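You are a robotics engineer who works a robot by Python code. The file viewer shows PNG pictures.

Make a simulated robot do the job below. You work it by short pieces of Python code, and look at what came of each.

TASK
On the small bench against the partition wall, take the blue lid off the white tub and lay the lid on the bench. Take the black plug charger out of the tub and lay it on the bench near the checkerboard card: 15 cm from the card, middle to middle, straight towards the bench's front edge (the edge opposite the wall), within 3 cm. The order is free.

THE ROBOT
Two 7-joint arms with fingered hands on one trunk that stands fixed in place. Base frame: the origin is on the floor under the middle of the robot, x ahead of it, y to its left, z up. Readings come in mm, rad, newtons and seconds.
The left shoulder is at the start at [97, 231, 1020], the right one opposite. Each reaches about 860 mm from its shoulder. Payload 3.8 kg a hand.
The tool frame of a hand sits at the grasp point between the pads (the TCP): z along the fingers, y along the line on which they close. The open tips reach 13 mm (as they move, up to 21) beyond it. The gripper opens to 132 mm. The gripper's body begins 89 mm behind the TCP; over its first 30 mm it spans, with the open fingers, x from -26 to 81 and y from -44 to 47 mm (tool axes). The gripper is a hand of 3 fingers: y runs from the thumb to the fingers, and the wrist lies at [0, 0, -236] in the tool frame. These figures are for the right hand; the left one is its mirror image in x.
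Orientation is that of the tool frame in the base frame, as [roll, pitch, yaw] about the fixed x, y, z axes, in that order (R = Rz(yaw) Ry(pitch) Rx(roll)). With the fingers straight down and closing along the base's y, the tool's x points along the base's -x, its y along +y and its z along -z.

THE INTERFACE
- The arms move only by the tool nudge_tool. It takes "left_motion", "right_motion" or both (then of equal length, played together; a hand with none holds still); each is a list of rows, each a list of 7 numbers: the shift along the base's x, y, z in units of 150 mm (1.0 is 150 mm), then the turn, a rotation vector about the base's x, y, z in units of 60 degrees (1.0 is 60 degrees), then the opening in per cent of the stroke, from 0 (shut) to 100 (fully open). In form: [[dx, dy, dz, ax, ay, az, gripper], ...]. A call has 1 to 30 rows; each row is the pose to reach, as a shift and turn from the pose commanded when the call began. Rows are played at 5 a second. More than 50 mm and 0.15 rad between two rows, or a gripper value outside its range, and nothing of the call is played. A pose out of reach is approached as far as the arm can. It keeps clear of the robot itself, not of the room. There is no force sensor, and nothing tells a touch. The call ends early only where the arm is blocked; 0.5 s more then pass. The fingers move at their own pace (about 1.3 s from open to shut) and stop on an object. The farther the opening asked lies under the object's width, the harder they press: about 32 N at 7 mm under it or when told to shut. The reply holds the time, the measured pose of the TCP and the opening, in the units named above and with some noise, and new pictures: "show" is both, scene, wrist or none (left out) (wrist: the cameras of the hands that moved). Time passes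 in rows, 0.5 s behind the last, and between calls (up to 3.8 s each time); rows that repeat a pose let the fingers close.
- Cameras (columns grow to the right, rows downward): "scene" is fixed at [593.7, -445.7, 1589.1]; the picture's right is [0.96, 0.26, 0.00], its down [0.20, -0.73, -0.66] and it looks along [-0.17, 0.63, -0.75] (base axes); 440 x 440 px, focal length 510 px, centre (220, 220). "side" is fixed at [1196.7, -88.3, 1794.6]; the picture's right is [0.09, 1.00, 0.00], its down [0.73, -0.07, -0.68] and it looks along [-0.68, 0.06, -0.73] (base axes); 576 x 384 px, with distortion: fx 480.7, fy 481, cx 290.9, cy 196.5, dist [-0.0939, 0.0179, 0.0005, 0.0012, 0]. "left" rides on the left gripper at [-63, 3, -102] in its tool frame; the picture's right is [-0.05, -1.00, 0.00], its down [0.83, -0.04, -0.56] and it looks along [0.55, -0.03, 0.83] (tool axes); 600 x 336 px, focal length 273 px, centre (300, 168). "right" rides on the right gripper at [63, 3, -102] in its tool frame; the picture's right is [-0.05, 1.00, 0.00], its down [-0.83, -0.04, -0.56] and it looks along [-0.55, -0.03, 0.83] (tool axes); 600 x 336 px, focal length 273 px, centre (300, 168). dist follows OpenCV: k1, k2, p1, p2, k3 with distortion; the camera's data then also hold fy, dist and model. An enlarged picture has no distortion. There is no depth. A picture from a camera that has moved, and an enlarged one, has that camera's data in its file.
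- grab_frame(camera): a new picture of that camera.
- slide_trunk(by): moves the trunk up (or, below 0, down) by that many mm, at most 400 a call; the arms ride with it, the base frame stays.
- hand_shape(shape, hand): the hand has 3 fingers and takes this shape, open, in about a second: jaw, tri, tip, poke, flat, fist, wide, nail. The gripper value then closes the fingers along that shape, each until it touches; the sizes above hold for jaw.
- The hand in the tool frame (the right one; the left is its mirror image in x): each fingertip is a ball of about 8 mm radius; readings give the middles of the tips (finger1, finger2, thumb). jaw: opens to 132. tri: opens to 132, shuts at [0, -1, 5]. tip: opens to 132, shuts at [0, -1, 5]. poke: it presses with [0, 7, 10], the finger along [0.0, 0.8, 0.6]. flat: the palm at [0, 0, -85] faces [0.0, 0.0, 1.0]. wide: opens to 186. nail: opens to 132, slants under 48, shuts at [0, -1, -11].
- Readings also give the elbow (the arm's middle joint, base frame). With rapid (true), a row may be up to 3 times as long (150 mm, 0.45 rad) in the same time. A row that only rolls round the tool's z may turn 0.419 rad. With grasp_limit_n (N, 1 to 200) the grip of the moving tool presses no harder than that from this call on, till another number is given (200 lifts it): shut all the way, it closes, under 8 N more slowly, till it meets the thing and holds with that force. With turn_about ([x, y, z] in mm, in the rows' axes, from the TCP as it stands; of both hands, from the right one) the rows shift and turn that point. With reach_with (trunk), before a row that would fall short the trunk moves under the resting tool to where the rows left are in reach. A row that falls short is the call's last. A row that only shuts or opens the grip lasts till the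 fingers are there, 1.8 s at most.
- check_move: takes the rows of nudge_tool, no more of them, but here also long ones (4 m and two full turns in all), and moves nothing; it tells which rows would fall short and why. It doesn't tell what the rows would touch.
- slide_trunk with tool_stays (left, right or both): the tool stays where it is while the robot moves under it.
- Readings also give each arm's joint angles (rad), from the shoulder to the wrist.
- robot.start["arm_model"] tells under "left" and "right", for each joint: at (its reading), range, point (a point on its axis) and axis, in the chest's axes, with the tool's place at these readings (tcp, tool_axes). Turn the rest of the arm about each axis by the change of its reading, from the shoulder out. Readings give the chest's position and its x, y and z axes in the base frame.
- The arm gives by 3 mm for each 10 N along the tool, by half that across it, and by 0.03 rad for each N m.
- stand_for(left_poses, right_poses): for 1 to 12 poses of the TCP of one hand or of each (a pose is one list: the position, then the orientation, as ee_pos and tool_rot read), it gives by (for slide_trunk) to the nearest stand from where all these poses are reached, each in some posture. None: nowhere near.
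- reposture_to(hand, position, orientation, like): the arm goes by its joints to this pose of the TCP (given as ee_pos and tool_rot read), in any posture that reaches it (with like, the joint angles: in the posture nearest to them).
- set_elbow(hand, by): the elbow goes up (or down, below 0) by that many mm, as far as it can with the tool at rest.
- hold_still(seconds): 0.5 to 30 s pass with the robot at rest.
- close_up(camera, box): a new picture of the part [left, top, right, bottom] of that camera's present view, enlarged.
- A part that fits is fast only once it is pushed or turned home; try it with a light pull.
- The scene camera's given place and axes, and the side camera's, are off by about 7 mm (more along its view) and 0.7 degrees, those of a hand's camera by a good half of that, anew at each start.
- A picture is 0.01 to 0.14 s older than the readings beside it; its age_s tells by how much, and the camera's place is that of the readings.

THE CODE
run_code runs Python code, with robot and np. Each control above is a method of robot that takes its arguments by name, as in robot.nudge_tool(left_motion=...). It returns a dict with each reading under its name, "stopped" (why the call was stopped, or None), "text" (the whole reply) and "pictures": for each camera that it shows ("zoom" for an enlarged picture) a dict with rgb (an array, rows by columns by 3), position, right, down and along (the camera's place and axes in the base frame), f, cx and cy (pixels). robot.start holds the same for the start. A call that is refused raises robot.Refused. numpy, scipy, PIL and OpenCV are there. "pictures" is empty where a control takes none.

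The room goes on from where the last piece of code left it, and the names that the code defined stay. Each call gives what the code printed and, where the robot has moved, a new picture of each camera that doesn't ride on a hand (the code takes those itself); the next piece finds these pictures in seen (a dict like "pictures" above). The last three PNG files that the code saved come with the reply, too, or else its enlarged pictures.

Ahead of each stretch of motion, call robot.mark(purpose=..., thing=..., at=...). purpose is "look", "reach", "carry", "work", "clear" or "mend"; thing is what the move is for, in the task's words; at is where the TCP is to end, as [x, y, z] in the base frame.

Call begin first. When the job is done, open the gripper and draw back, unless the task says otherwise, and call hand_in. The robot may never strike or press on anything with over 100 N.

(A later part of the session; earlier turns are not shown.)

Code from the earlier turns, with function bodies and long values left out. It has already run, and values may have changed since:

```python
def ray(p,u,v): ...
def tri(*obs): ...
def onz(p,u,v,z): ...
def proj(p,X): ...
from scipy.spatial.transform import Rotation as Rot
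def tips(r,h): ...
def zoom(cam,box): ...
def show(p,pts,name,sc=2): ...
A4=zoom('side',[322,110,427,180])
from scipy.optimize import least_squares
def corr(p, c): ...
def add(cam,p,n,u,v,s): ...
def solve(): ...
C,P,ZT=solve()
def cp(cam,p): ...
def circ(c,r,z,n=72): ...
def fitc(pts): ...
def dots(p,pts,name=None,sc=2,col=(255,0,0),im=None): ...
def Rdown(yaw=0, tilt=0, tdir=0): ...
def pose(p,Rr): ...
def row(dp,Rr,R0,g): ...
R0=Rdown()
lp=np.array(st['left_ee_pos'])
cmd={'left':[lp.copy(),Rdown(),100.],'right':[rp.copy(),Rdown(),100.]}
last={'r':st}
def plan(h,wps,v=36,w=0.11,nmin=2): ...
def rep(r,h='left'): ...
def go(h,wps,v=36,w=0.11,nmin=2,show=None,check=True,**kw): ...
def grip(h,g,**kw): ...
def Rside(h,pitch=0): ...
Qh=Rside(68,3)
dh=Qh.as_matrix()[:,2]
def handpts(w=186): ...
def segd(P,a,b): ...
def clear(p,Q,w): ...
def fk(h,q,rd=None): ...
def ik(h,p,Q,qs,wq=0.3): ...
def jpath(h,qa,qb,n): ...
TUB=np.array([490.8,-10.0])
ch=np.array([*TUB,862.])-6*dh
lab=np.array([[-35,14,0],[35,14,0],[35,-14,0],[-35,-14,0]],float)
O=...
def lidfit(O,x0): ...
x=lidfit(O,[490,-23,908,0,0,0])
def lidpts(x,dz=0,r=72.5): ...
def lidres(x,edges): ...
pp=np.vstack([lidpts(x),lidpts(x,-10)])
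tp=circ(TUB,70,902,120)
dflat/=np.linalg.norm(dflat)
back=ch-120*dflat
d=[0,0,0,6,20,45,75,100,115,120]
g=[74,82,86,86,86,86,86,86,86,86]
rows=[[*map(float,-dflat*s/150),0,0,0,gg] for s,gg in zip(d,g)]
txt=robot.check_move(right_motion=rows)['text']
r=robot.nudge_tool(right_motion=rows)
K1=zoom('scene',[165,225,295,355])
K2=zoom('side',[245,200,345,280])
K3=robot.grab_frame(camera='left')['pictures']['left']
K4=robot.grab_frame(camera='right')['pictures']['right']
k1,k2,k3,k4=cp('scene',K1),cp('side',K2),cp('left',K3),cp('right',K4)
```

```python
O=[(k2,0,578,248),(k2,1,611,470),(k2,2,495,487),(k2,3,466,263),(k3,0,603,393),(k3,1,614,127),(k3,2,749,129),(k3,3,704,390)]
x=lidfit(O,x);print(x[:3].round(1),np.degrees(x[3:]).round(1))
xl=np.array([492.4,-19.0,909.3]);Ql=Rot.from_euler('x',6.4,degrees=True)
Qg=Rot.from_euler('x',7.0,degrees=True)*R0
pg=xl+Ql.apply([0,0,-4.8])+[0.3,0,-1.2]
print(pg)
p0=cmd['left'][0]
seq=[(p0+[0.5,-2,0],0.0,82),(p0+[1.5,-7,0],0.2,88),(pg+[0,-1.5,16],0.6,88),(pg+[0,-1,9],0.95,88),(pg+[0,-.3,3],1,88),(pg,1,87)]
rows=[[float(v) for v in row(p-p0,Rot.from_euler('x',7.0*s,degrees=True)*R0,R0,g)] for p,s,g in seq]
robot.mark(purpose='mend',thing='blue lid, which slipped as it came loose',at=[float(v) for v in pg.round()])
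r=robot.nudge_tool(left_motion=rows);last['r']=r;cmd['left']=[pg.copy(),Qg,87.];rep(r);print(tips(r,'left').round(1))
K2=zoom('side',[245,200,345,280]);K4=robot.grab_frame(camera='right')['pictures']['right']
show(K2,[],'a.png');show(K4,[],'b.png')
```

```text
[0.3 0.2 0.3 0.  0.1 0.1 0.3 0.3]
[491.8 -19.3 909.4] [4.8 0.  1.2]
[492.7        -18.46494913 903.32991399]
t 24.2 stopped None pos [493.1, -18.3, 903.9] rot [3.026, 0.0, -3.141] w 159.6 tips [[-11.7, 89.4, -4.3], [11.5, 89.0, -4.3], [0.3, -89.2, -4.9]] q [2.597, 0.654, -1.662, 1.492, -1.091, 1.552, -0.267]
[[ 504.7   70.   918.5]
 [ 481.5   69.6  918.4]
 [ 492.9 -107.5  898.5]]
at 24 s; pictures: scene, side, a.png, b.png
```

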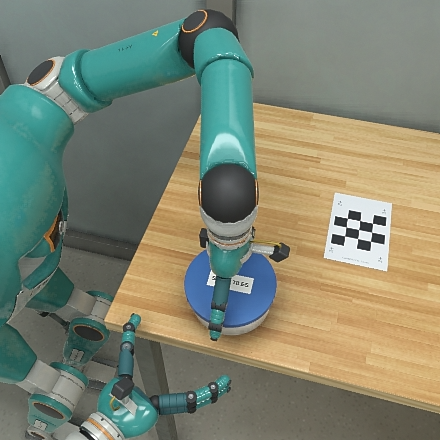

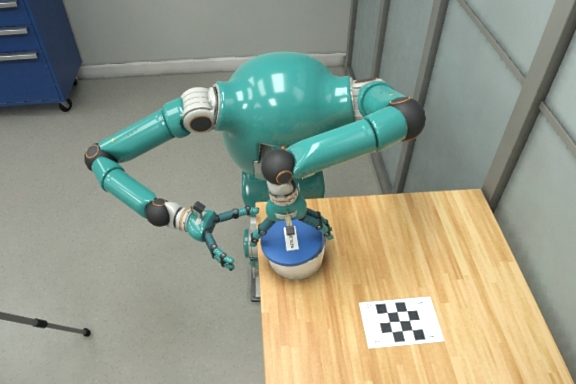

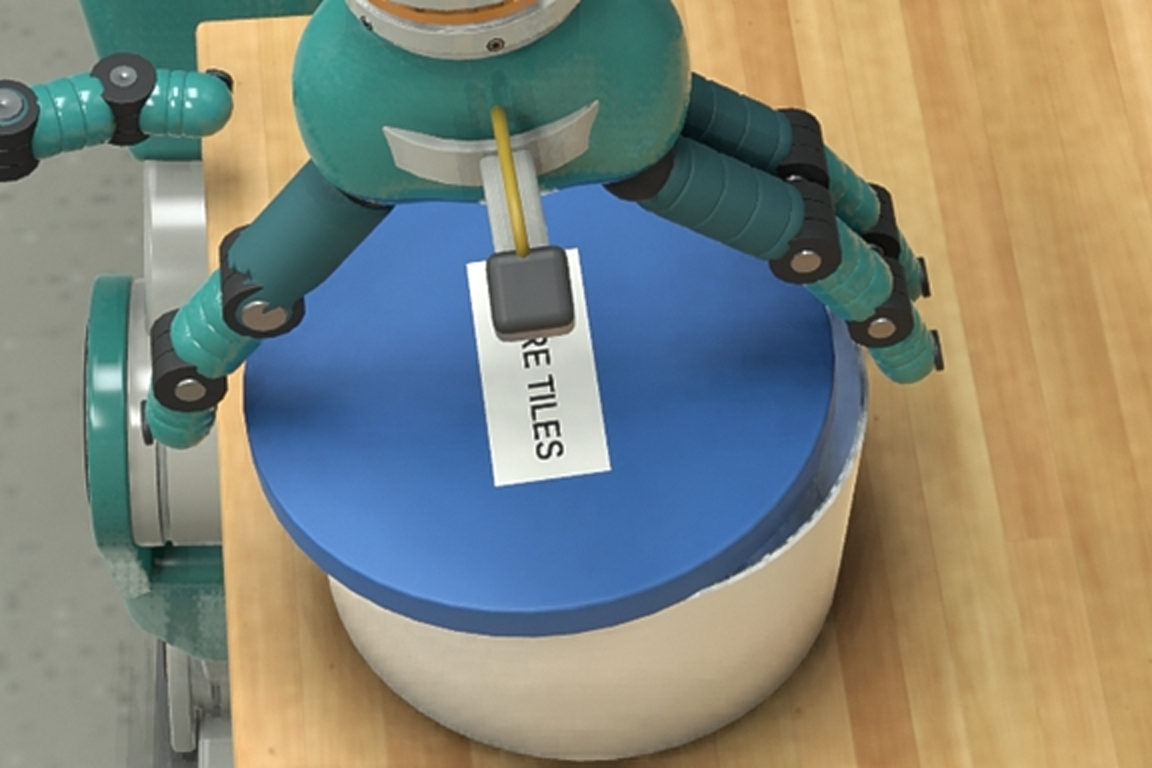

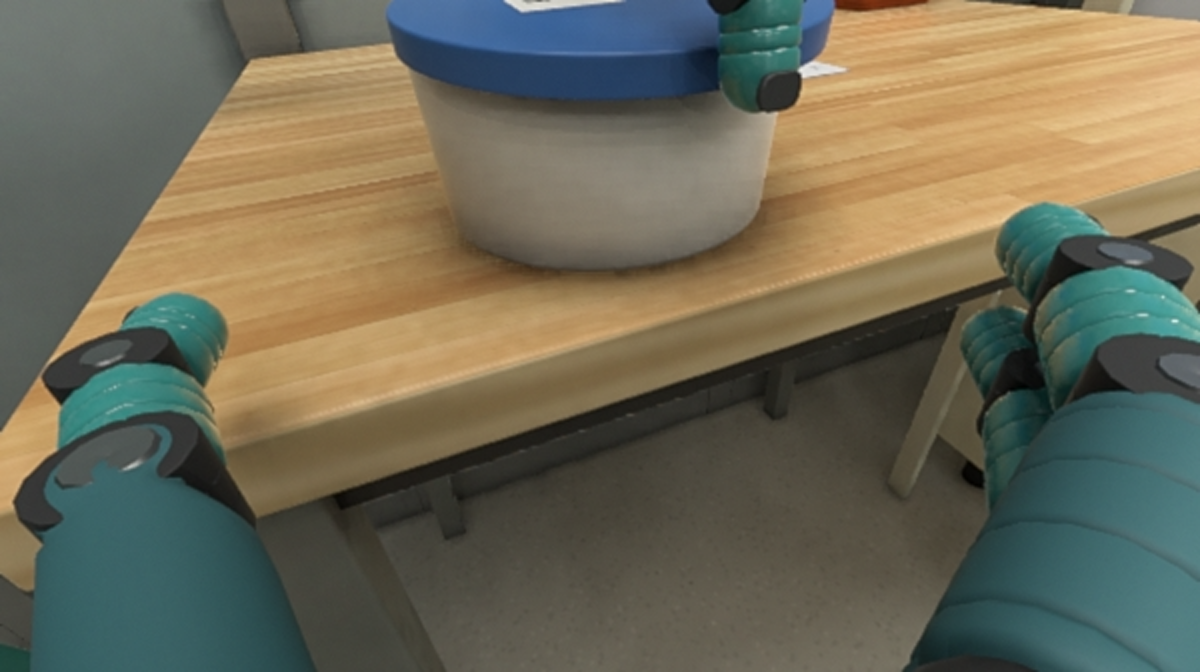

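```python
r=robot.nudge_tool(left_motion=[[-0.5/150,-0.5/150,1.0/150,0,0,0,81],[-0.5/150,-0.5/150,1.0/150,0,0,0,72]],grasp_limit_n=12,show='wrist');last['r']=r
cmd['left']=[pg+[-.5,-.5,1.0],Qg,72.];rep(r);print(tips(r,'left').round(1))
K2=zoom('side',[245,200,345,280]);K4=zoom('right',[180,0,440,100])
show(K2,[],'a.png');show(K4,[],'b.png');show(r['pictures']['left'],[],'c.png')
```

```text
t 25.6 stopped None pos [491.7, -19.8, 905.7] rot [3.027, -0.001, 3.14] w 144.5 tips [[-11.8, 79.0, 2.0], [12.1, 78.9, 2.2], [-0.2, -79.0, 1.7]] q [2.599, 0.654, -1.658, 1.492, -1.087, 1.553, -0.265]
[[503.6  58.9 912.7]
 [479.7  58.9 912.5]
 [491.8 -98.1 895. ]]
at 26 s; pictures: scene, side, a.png, b.png, c.png
```

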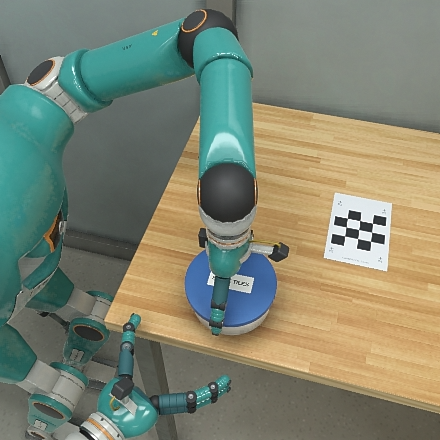

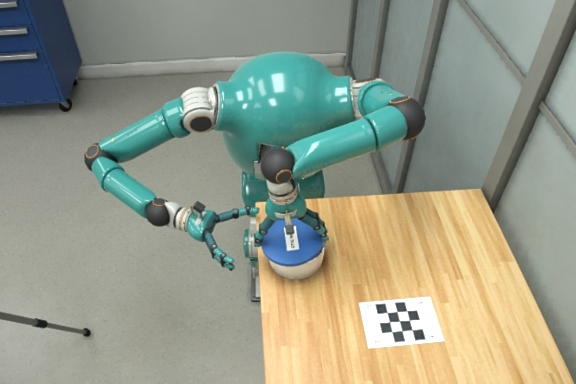

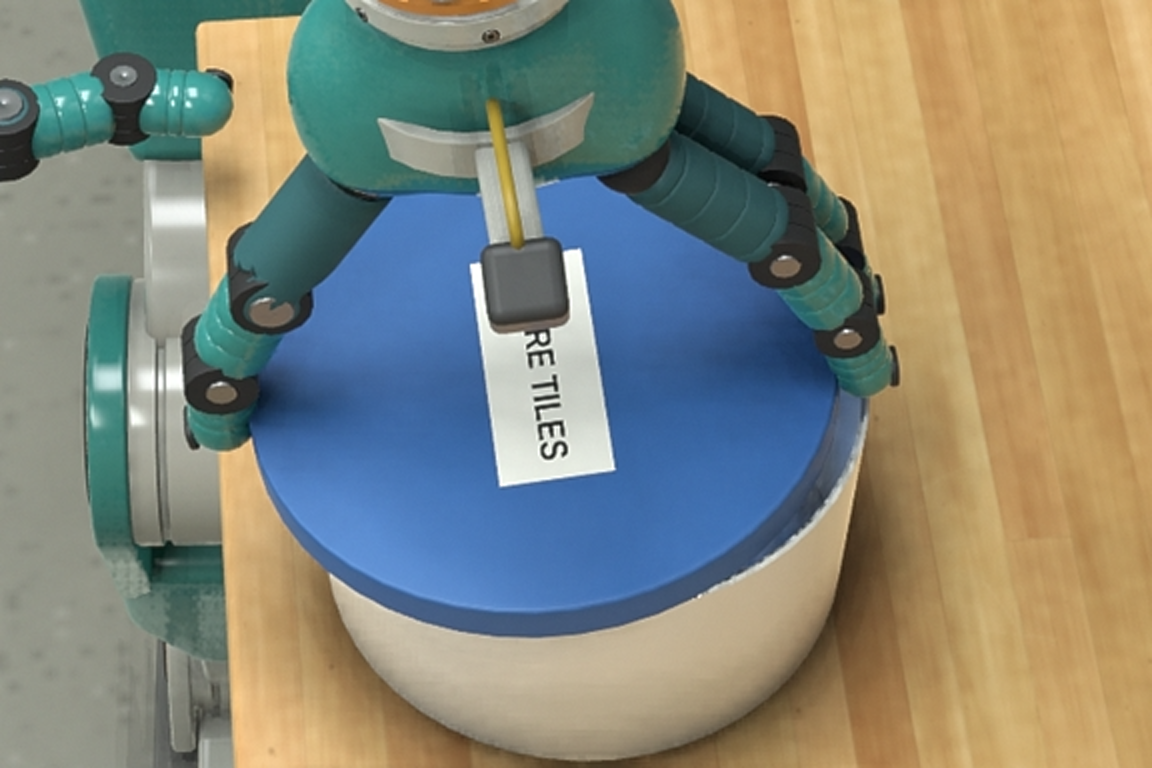

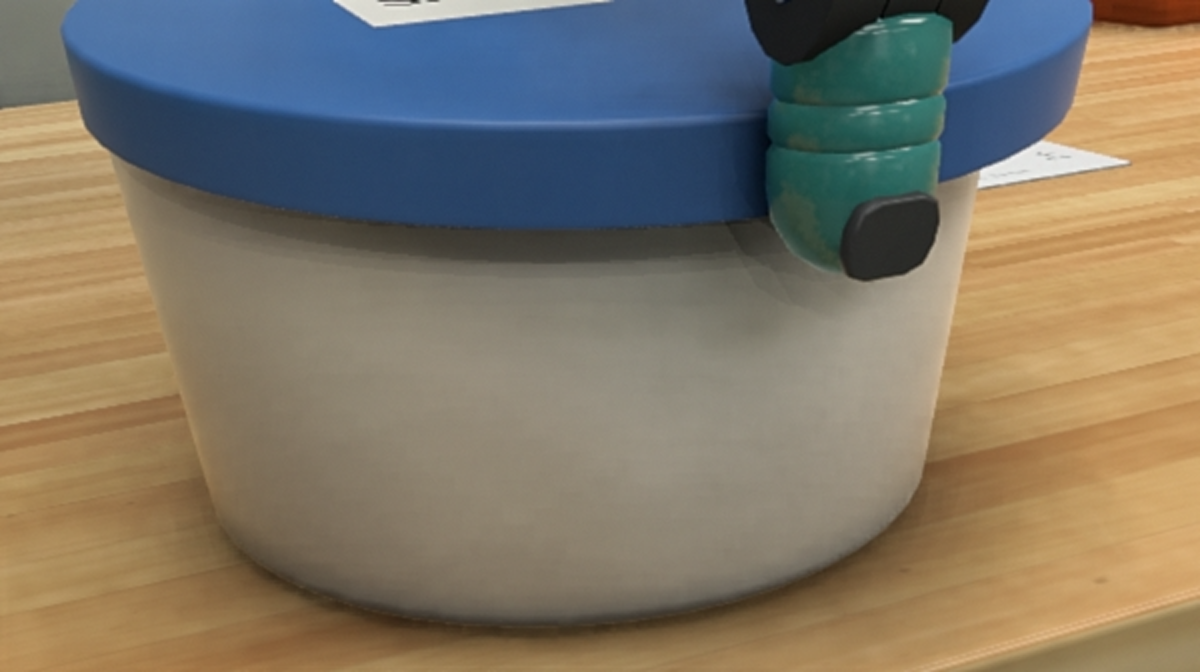

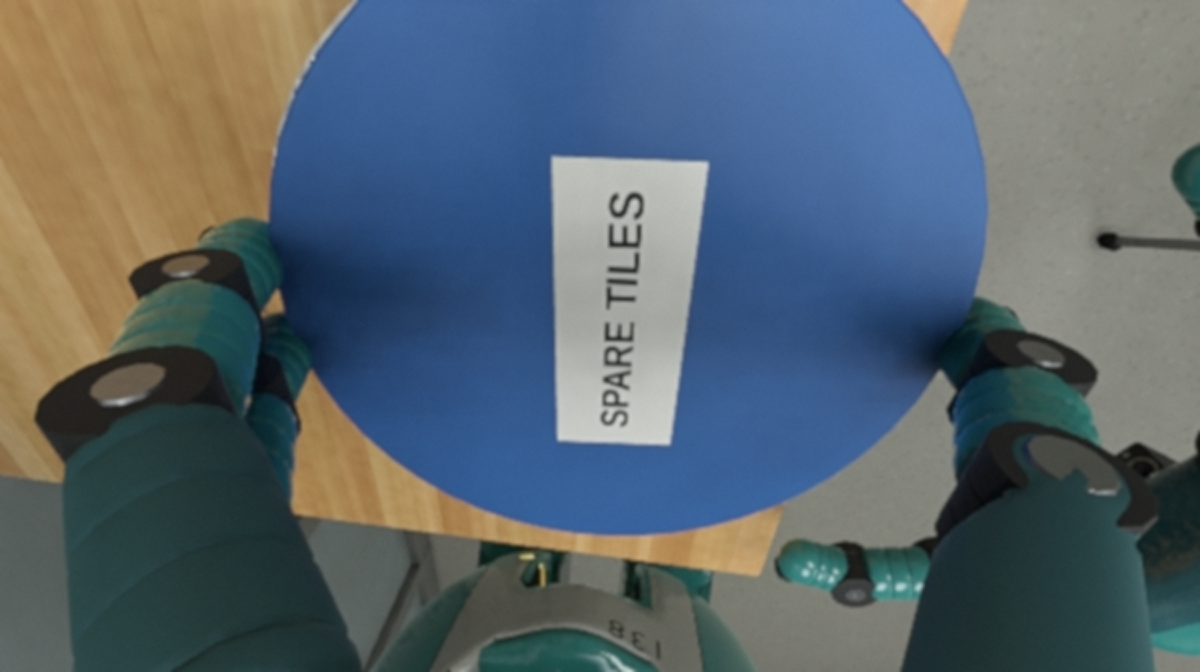

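```python
robot.mark(purpose='carry',thing='blue lid',at=[470,215,842])
Qm=Rot.from_euler('x',6,degrees=True)*R0
r=go('left',[((492,-17,930),Qm,None),((488,25,950),Rot.from_euler('x',3,degrees=True)*R0,None),((476,160,935),R0,None),((470,212,875),R0,None),((470,215,852),R0,None)],v=28)
K2=zoom('side',[250,190,430,310]);K1=zoom('scene',[170,225,290,345])
show(K2,[],'a.png');show(K1,[],'b.png')
show(robot.grab_frame(camera='left')['pictures']['left'],[],'c.png')
```

```text
t 28.7 stopped None pos [469.8, 217.5, 851.5] rot [3.14, 0.002, 3.14] w 143.0 tips [[-12.2, 77.9, 1.8], [12.0, 77.4, 2.9], [-0.3, -80.3, 1.0]] q [2.447, 1.426, -1.712, 2.037, -1.257, 1.424, -0.508]
at 29 s; pictures: scene, side, a.png, b.png, c.png
```

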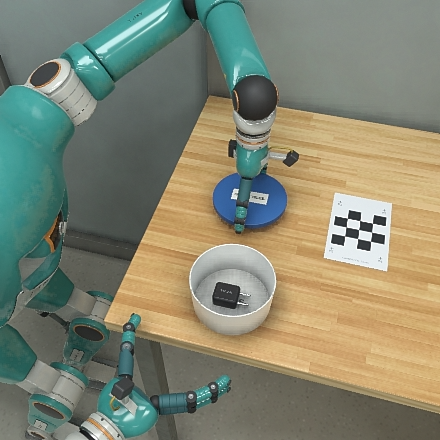

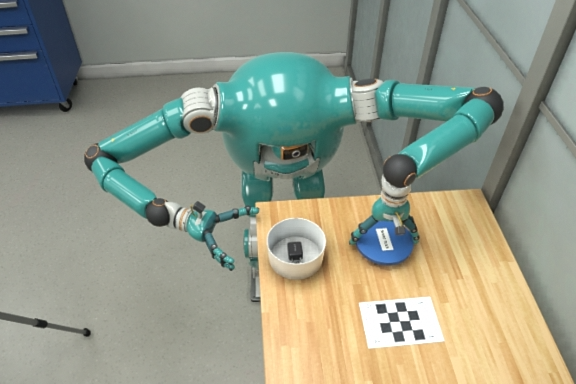

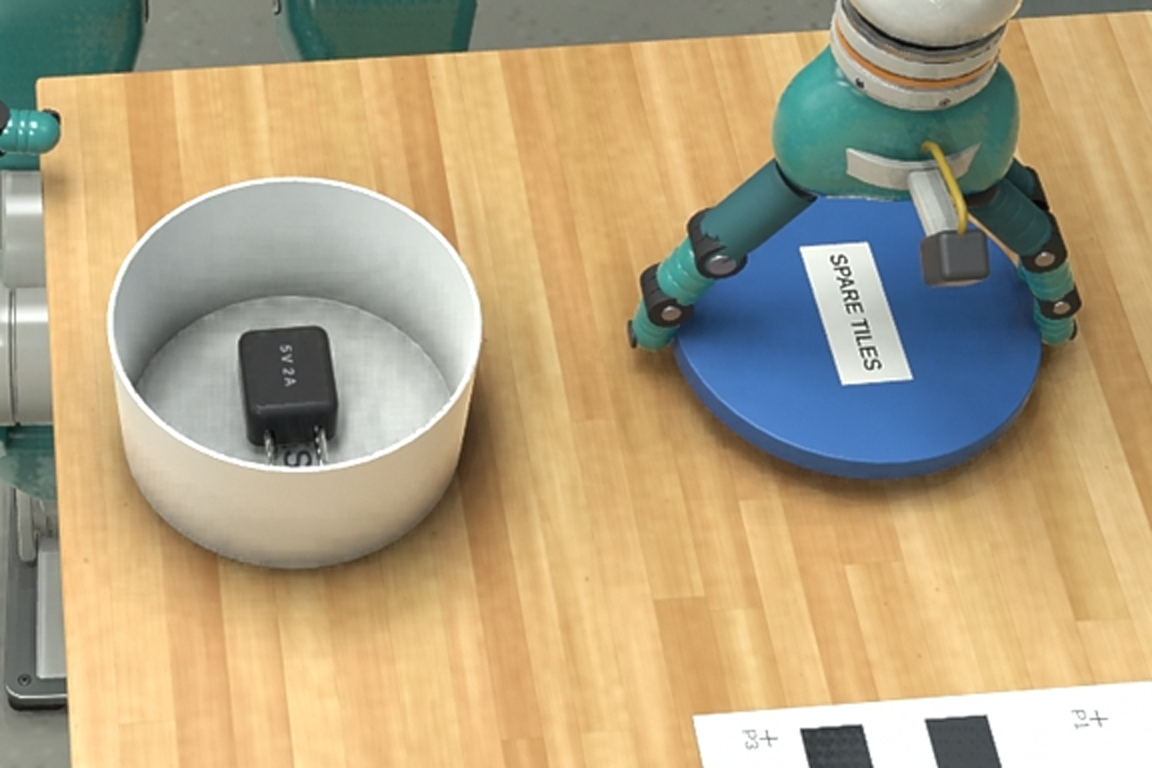

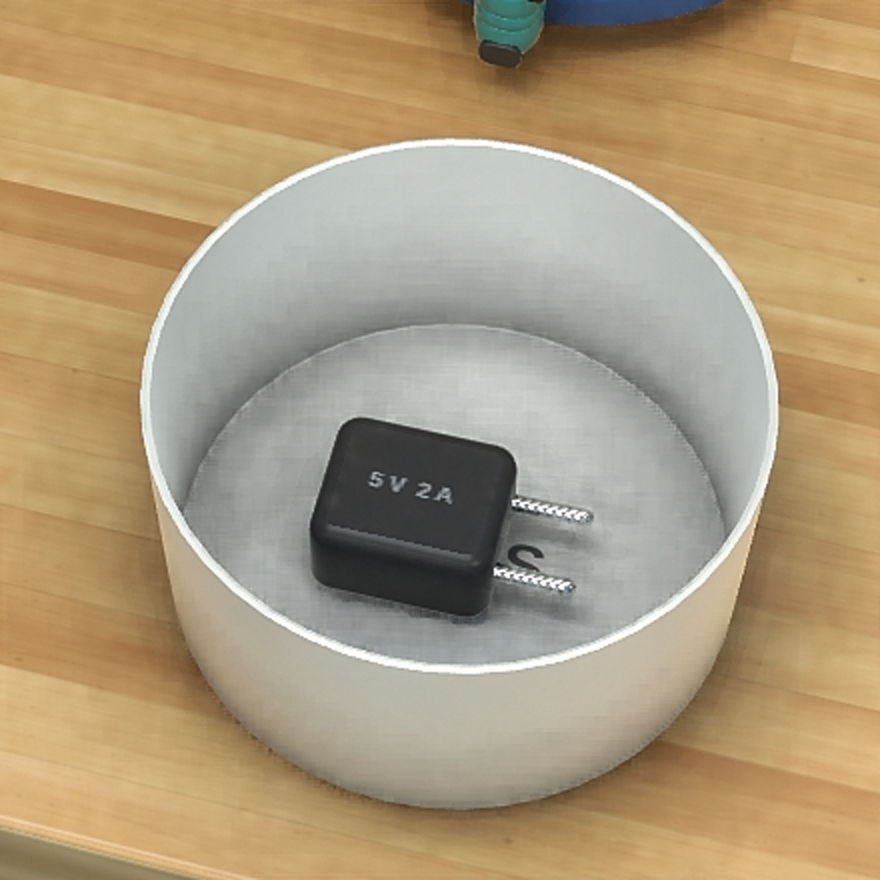

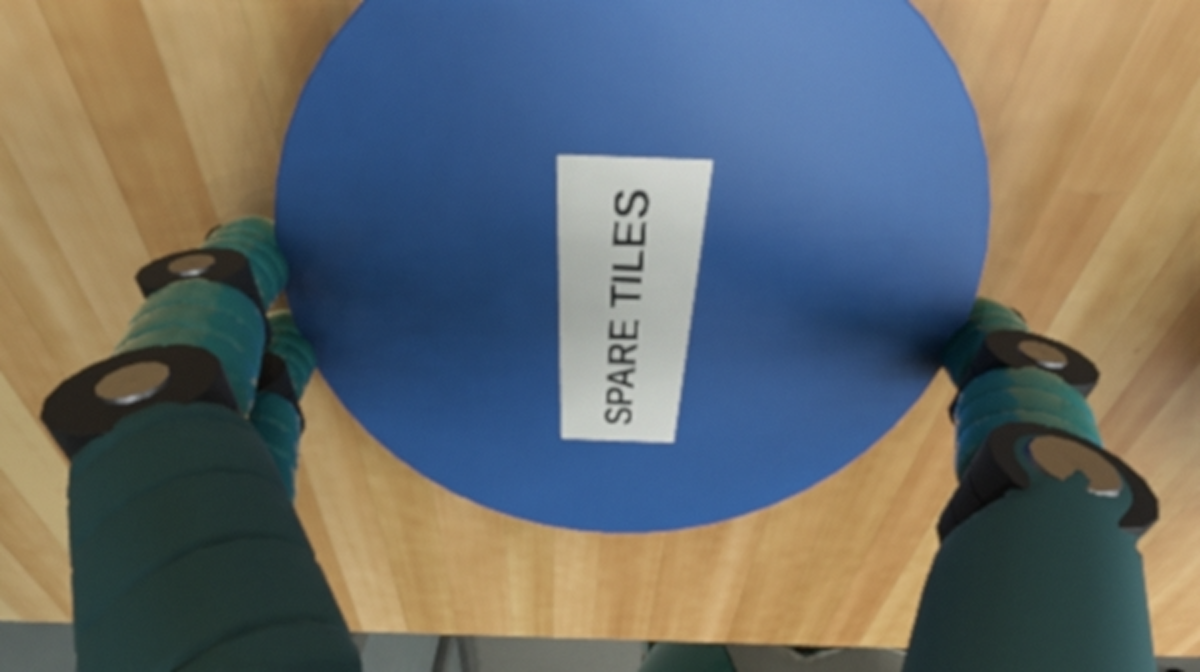

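```python
print(r['left_elbow'])
M1=zoom('scene',[195,260,270,335]);M2=zoom('side',[262,215,332,280]);M3=zoom('side',[420,50,560,170])
show(M1,[],'a.png');show(M2,[],'b.png');show(M3,[],'c.png')
```

```text
[304.2, 458.3, 1126.1]
at 29 s; pictures: a.png, b.png, c.png
```

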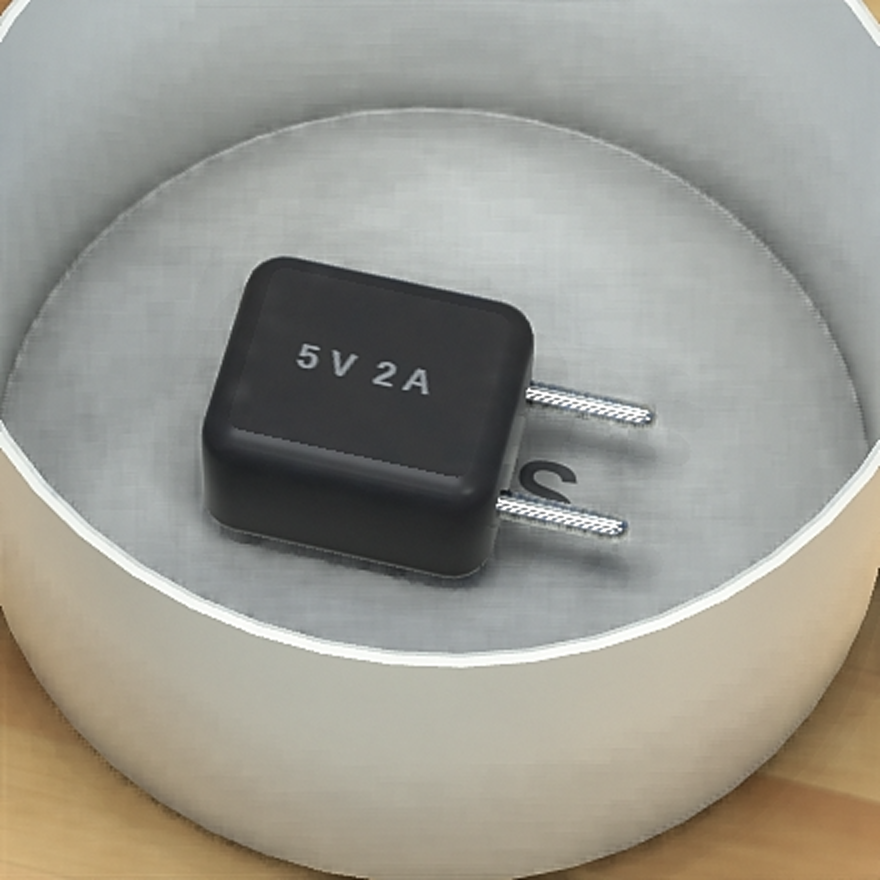

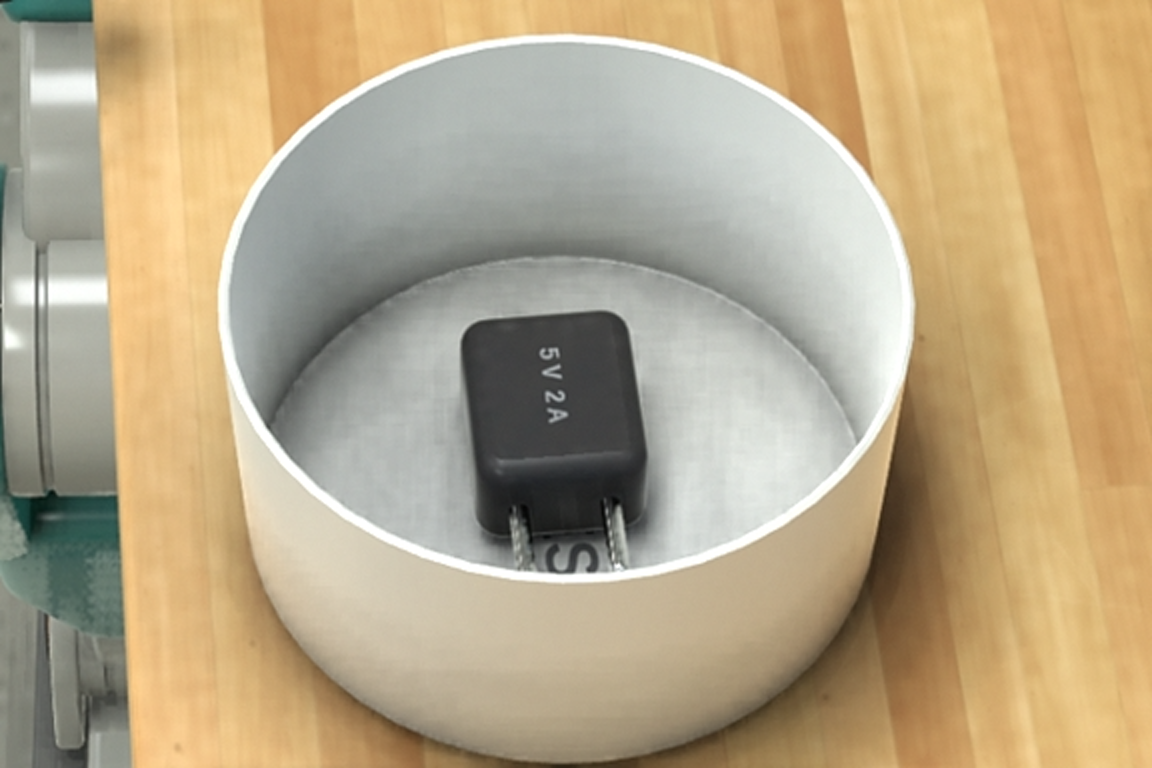

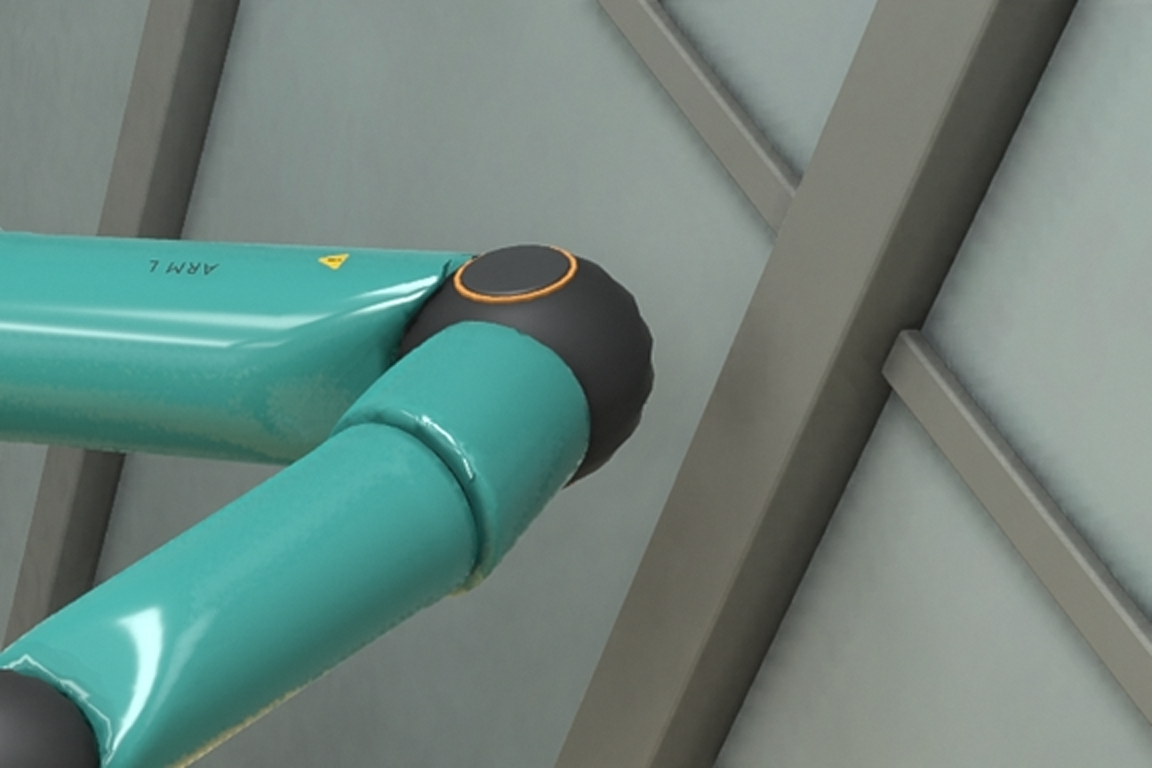

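```python
r=go('left',[((470,215,842.3),None,None)],v=6)
robot.mark(purpose='clear',thing='blue lid',at=[470,215,842])
r=grip('left',86)
print(tips(r,'left').round(1),r['left_elbow'])
m1,m2=cp('scene',M1),cp('side',M2)
for nm,a,b in (('5',(308,356),(549,354)),('V',(343,364),(552,373)),('2',(386,374),(556,398)),('A',(417,381),(558,415)),('pin+',(527,391),(613,503)),('pin-',(497,503),(519,511))):
    print(nm,tri((m1,a[0]/2,a[1]/2),(m2,b[0]/2,b[1]/2)))
print('rim',[ (z,fitc([onz(m2,u/2,v/2,z) for u,v in ((219,305),(560,34),(915,305),(570,584),(292,140),(820,125))]),fitc([onz(cp('scene',K1),u/2,v/2,z) for u,v in ((140,400),(452,138),(779,410),(465,675))])) for z in (900,903)])
K2=zoom('side',[340,200,440,280]);show(K2,[],'a.png')
```

```text
t 29.9 stopped None pos [470.0, 215.1, 842.7] rot [3.14, 0.002, 3.14] w 140.9 tips [[-11.5, 77.7, 3.4], [11.5, 76.9, 2.7], [0.5, -80.6, 1.6]] q [2.452, 1.415, -1.745, 2.047, -1.267, 1.393, -0.496]
t 31.4 stopped None pos [470.1, 215.3, 842.6] rot [3.14, 0.002, 3.14] w 159.5 tips [[-12.0, 87.4, -5.1], [12.1, 88.6, -3.1], [0.6, -89.7, -4.5]] q [2.45, 1.417, -1.745, 2.047, -1.267, 1.393, -0.497]
[[482.2 302.7 847.9]
 [458.1 303.9 845.8]
 [469.3 125.6 847. ]] [302.7, 461.6, 1126.9]
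5 (array([474. ,  -7.8, 859. ]), [0.3, 0.3])
V (array([479.1,  -7.7, 859. ]), [0.2, 0.2])
2 (array([485.3,  -7.5, 858.7]), [0.2, 0.2])
A (array([489.9,  -7.5, 858.8]), [0.2, 0.2])
pin+ (array([503.9,   2.7, 846.2]), [0.2, 0.2])
pin- (array([504.2, -16.8, 846.3]), [0.3, 0.3])
rim [(900, (array([492.1,  -6.6,  69.8]), np.float64(0.4)), (array([492.3,  -6.1,  70. ]), np.float64(0.1))), (903, (array([494.4,  -6.9,  69.6]), np.float64(0.4)), (array([492.7,  -8.1,  69.7]), np.float64(0.1)))]
at 31 s; pictures: scene, side, a.png
```

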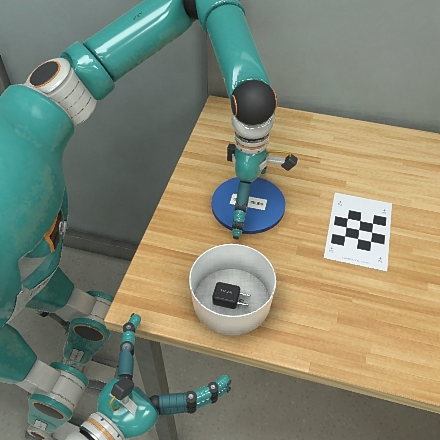

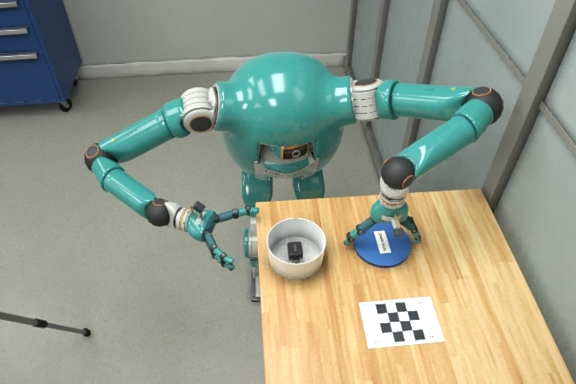

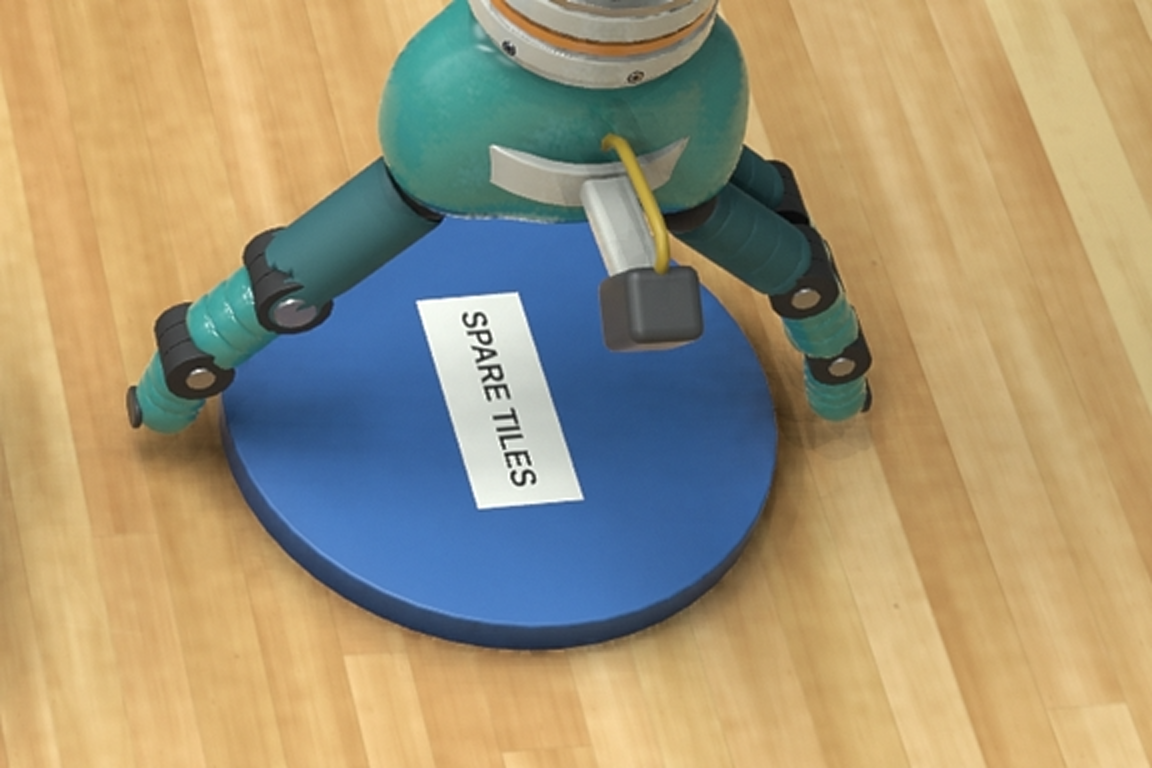

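```python
def ontool(p,u,v,pos,Q,xt):
    o,d=ray(p,u/2,v/2);M=Q.as_matrix();o2=M.T@(o-pos);d2=M.T@d
    return (o2+d2*(xt-o2[0])/d2[0]).round(1)
a4=cp('side',A4)
print('132 open: thumb',[ontool(a4,*uv,lp,R0,-12) for uv in ((301,347),(212,475))],'finger',[ontool(a4,*uv,lp,R0,-22) for uv in ((940,343),(968,469))])
kk=cp('side',K2);pn=np.array(r['left_ee_pos'])
print('160 open: thumb',[ontool(kk,*uv,pn,R0,-12) for uv in ((289,313),(201,378))],'finger',[ontool(kk,*uv,pn,R0,-22) for uv in ((805,298),(842,366))])
print('charger corners',[onz(m1,u/2,v/2,857).round(1) for u,v in ((262,252),(540,310),(496,505),(200,440))],[onz(m2,u/2,v/2,857).round(1) for u,v in ((459,322),(624,308),(648,462),(477,475))])
print('floor',[ (z,fitc([onz(m2,u/2,v/2,z) for u,v in ((271,425),(380,302),(550,257),(730,304),(856,436))]),fitc([onz(m1,u/2,v/2,z) for u,v in ((5,385),(130,208),(430,108),(700,205),(862,420))])) for z in (832,835)])
```

```text
132 open: thumb [array([-12. , -57.5, -49.5]), array([-12. , -71.4, -19.7])] finger [array([-22. ,  57.9, -50.8]), array([-22. ,  69.1, -19.8])]
160 open: thumb [array([-12. , -65.7, -56.5]), array([-12. , -85.9, -32.4])] finger [array([-22. ,  63.9, -61.3]), array([-22. ,  79.3, -32.3])]
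charger corners [array([462.4,   9. , 857. ]), array([503.6,   9.9, 857. ]), array([505.3, -23.1, 857. ]), array([462.3, -23.7, 857. ])] [array([462.7, -25.9, 857. ]), array([461.9,   9. , 857. ]), array([502.2,   9.7, 857. ]), array([502.5, -25.5, 857. ])]
floor [(832, (array([491.5,  -6.9,  64.4]), np.float64(0.7)), (array([491.4,  -6.2,  64.1]), np.float64(1.1))), (835, (array([493.7,  -7.1,  64.2]), np.float64(0.7)), (array([491.8,  -8. ,  63.9]), np.float64(1.1)))]
at 31 s; pictures: none, as the robot has not moved
```

```python
CARD=np.mean([P[f'c{i}'] for i in (4,5,6,7)],axis=0);GOAL=CARD[:2]+[0,-150];print(CARD,GOAL)
ql=np.array(r['left_joint angles'])
for tilt in (0,3,6,10):
    for z in (853,880):
        q,e=ik('left',np.array([*GOAL,z]),Rdown(0,tilt,0),ql);print(tilt,z,q.round(2),round(e,2))
robot.mark(purpose='reach',thing='black plug charger',at=[484,-8,853])
r=go('left',[((470,214,878),None,86),((473,172,930),None,62),((480,62,948),Rdown(1),30),((484.5,-7.6,926),Rdown(1),27)],v=34,show='wrist')
print(tips(r,'left').round(1),r['left_elbow'])
N2=zoom('side',[250,180,345,290]);N1=zoom('scene',[170,205,300,345])
show(N2,[],'a.png');show(N1,[],'b.png')
pl=cp('left',r['pictures']['left']);TUB=np.array([492.2,-6.5])
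box=np.array([[x_,y_,859] for x_ in np.linspace(460.5,504,12) for y_ in (-25.5,10)]+[[x_,y_,859] for y_ in np.linspace(-25.5,10,10) for x_ in (460.5,504)])
dots(pl,np.vstack([circ(TUB,70,900.5,120),box]),'c.png')
```

```text
[688.64315676 209.96429152 831.28500864] [688.64315676  59.96429152]
0 853 [ 2.33  0.43 -1.67  0.46 -1.19  1.61 -1.06] 0.01
0 880 [ 2.37  0.38 -1.66  0.33 -1.19  1.68 -1.12] 0.02
3 853 [ 2.35  0.53 -1.68  0.66 -1.21  1.53 -0.96] 0.0
3 880 [ 2.38  0.51 -1.67  0.6  -1.2   1.58 -0.99] 0.0
6 853 [ 2.36  0.59 -1.69  0.8  -1.24  1.46 -0.88] 0.0
6 880 [ 2.4   0.58 -1.68  0.76 -1.23  1.51 -0.9 ] 0.0
10 853 [ 2.38  0.65 -1.7   0.95 -1.29  1.38 -0.79] 0.0
10 880 [ 2.41  0.65 -1.69  0.92 -1.27  1.42 -0.81] 0.0
t 33.9 stopped None pos [485.1, -6.5, 926.2] rot [-3.141, 0.004, -3.127] w 54.9 tips [[-11.9, 33.7, 6.3], [12.7, 34.5, 4.4], [-0.3, -39.4, 3.9]] q [2.618, 0.784, -1.623, 1.595, -1.056, 1.491, -0.257]
[[496.5  27.4 919.9]
 [471.9  27.8 921.7]
 [486.  -45.9 922.3]] [377.4, 276.5, 1171.2]
at 34 s; pictures: scene, side, a.png, b.png, c.png
```

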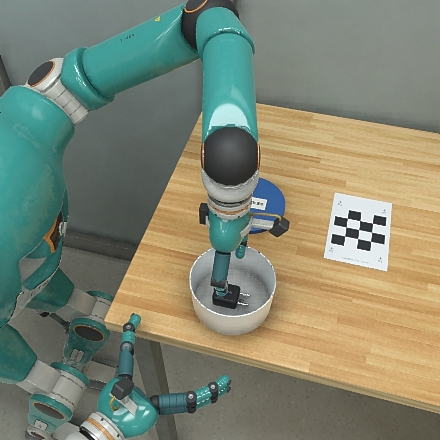

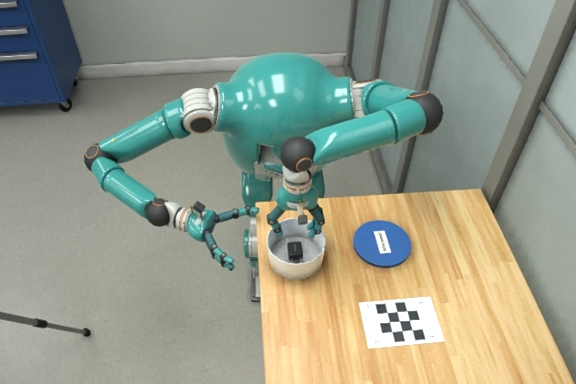

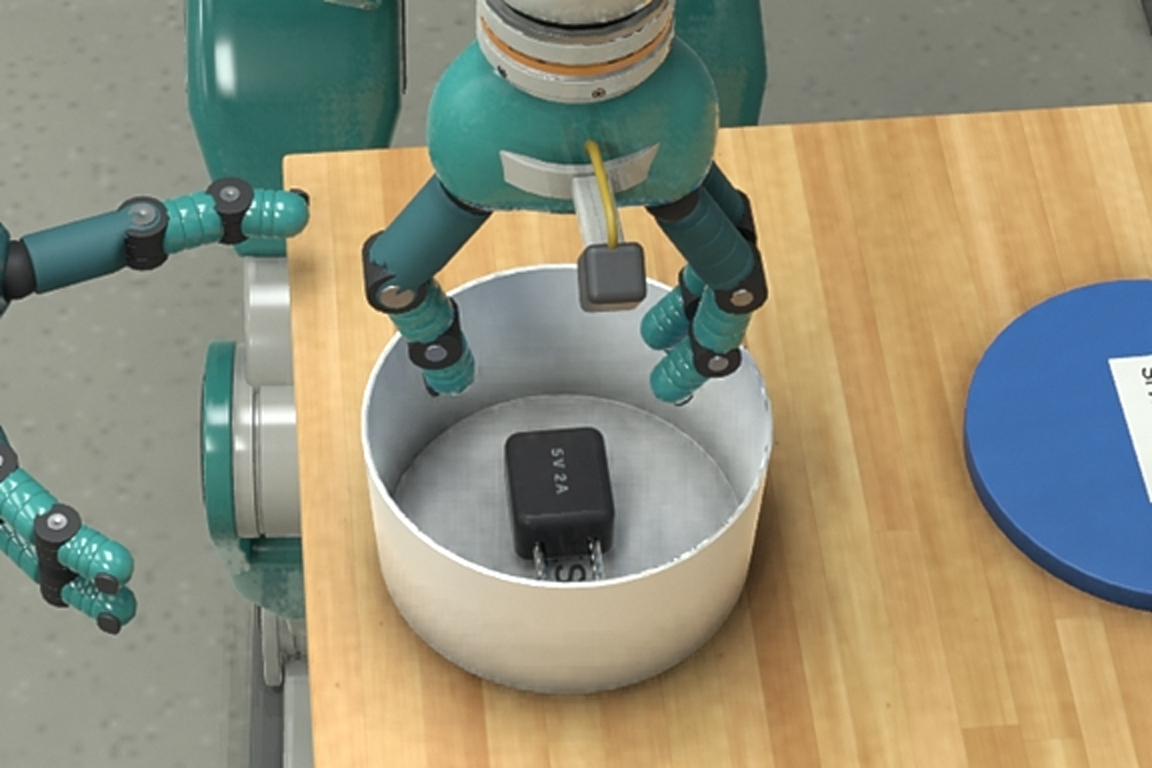

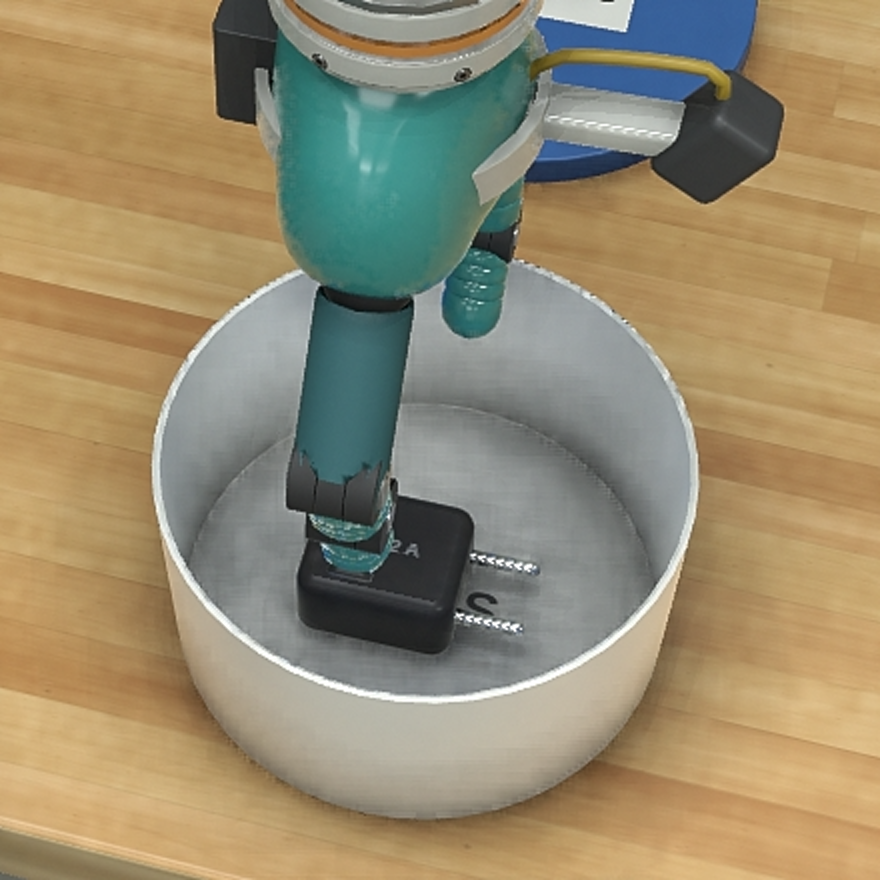

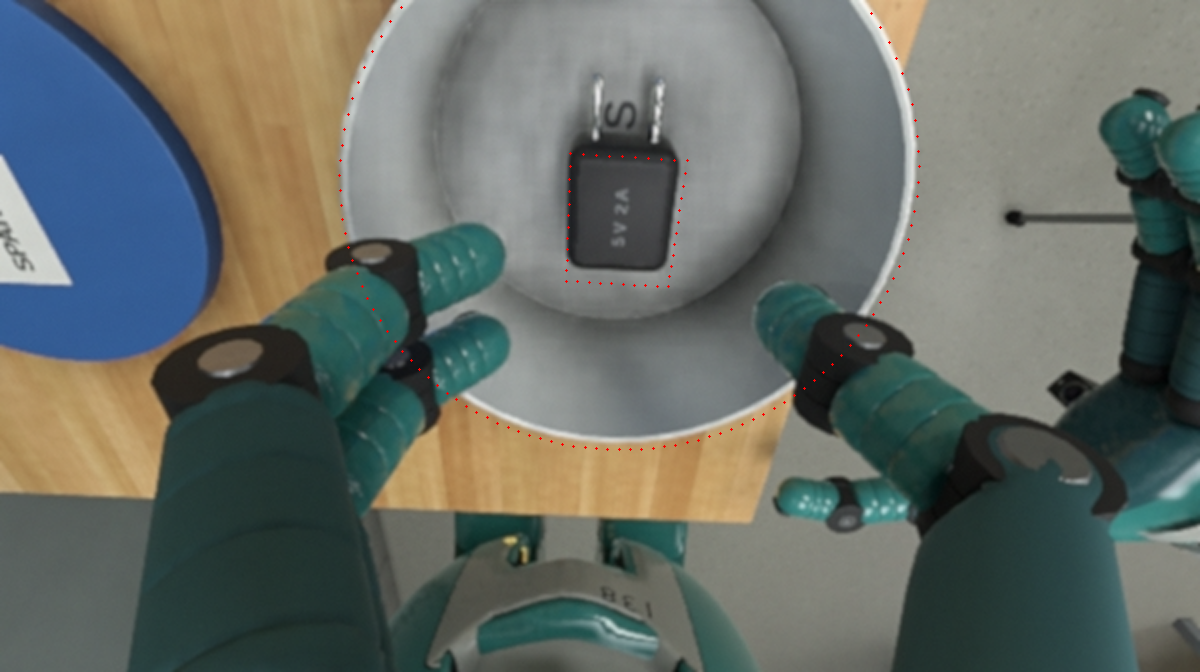

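```python
g=robot.grab_frame(camera='left');print(g.keys());print(g['text'][:600])
pl=cp('left',g['pictures']['left'])
N2=zoom('side',[262,190,337,250]);n2=cp('side',N2)
N3=zoom('left',[240,20,400,150]);n3=cp('left',N3)
show(N2,[],'a.png');dots(n3,box,'b.png');dots(pl,np.vstack([circ(TUB,70,900.5,120),box]),'c.png')
```

```text
dict_keys(['stopped', 'text', 'taken', 'pictures'])
taken
at 34 s; pictures: a.png, b.png, c.png
```

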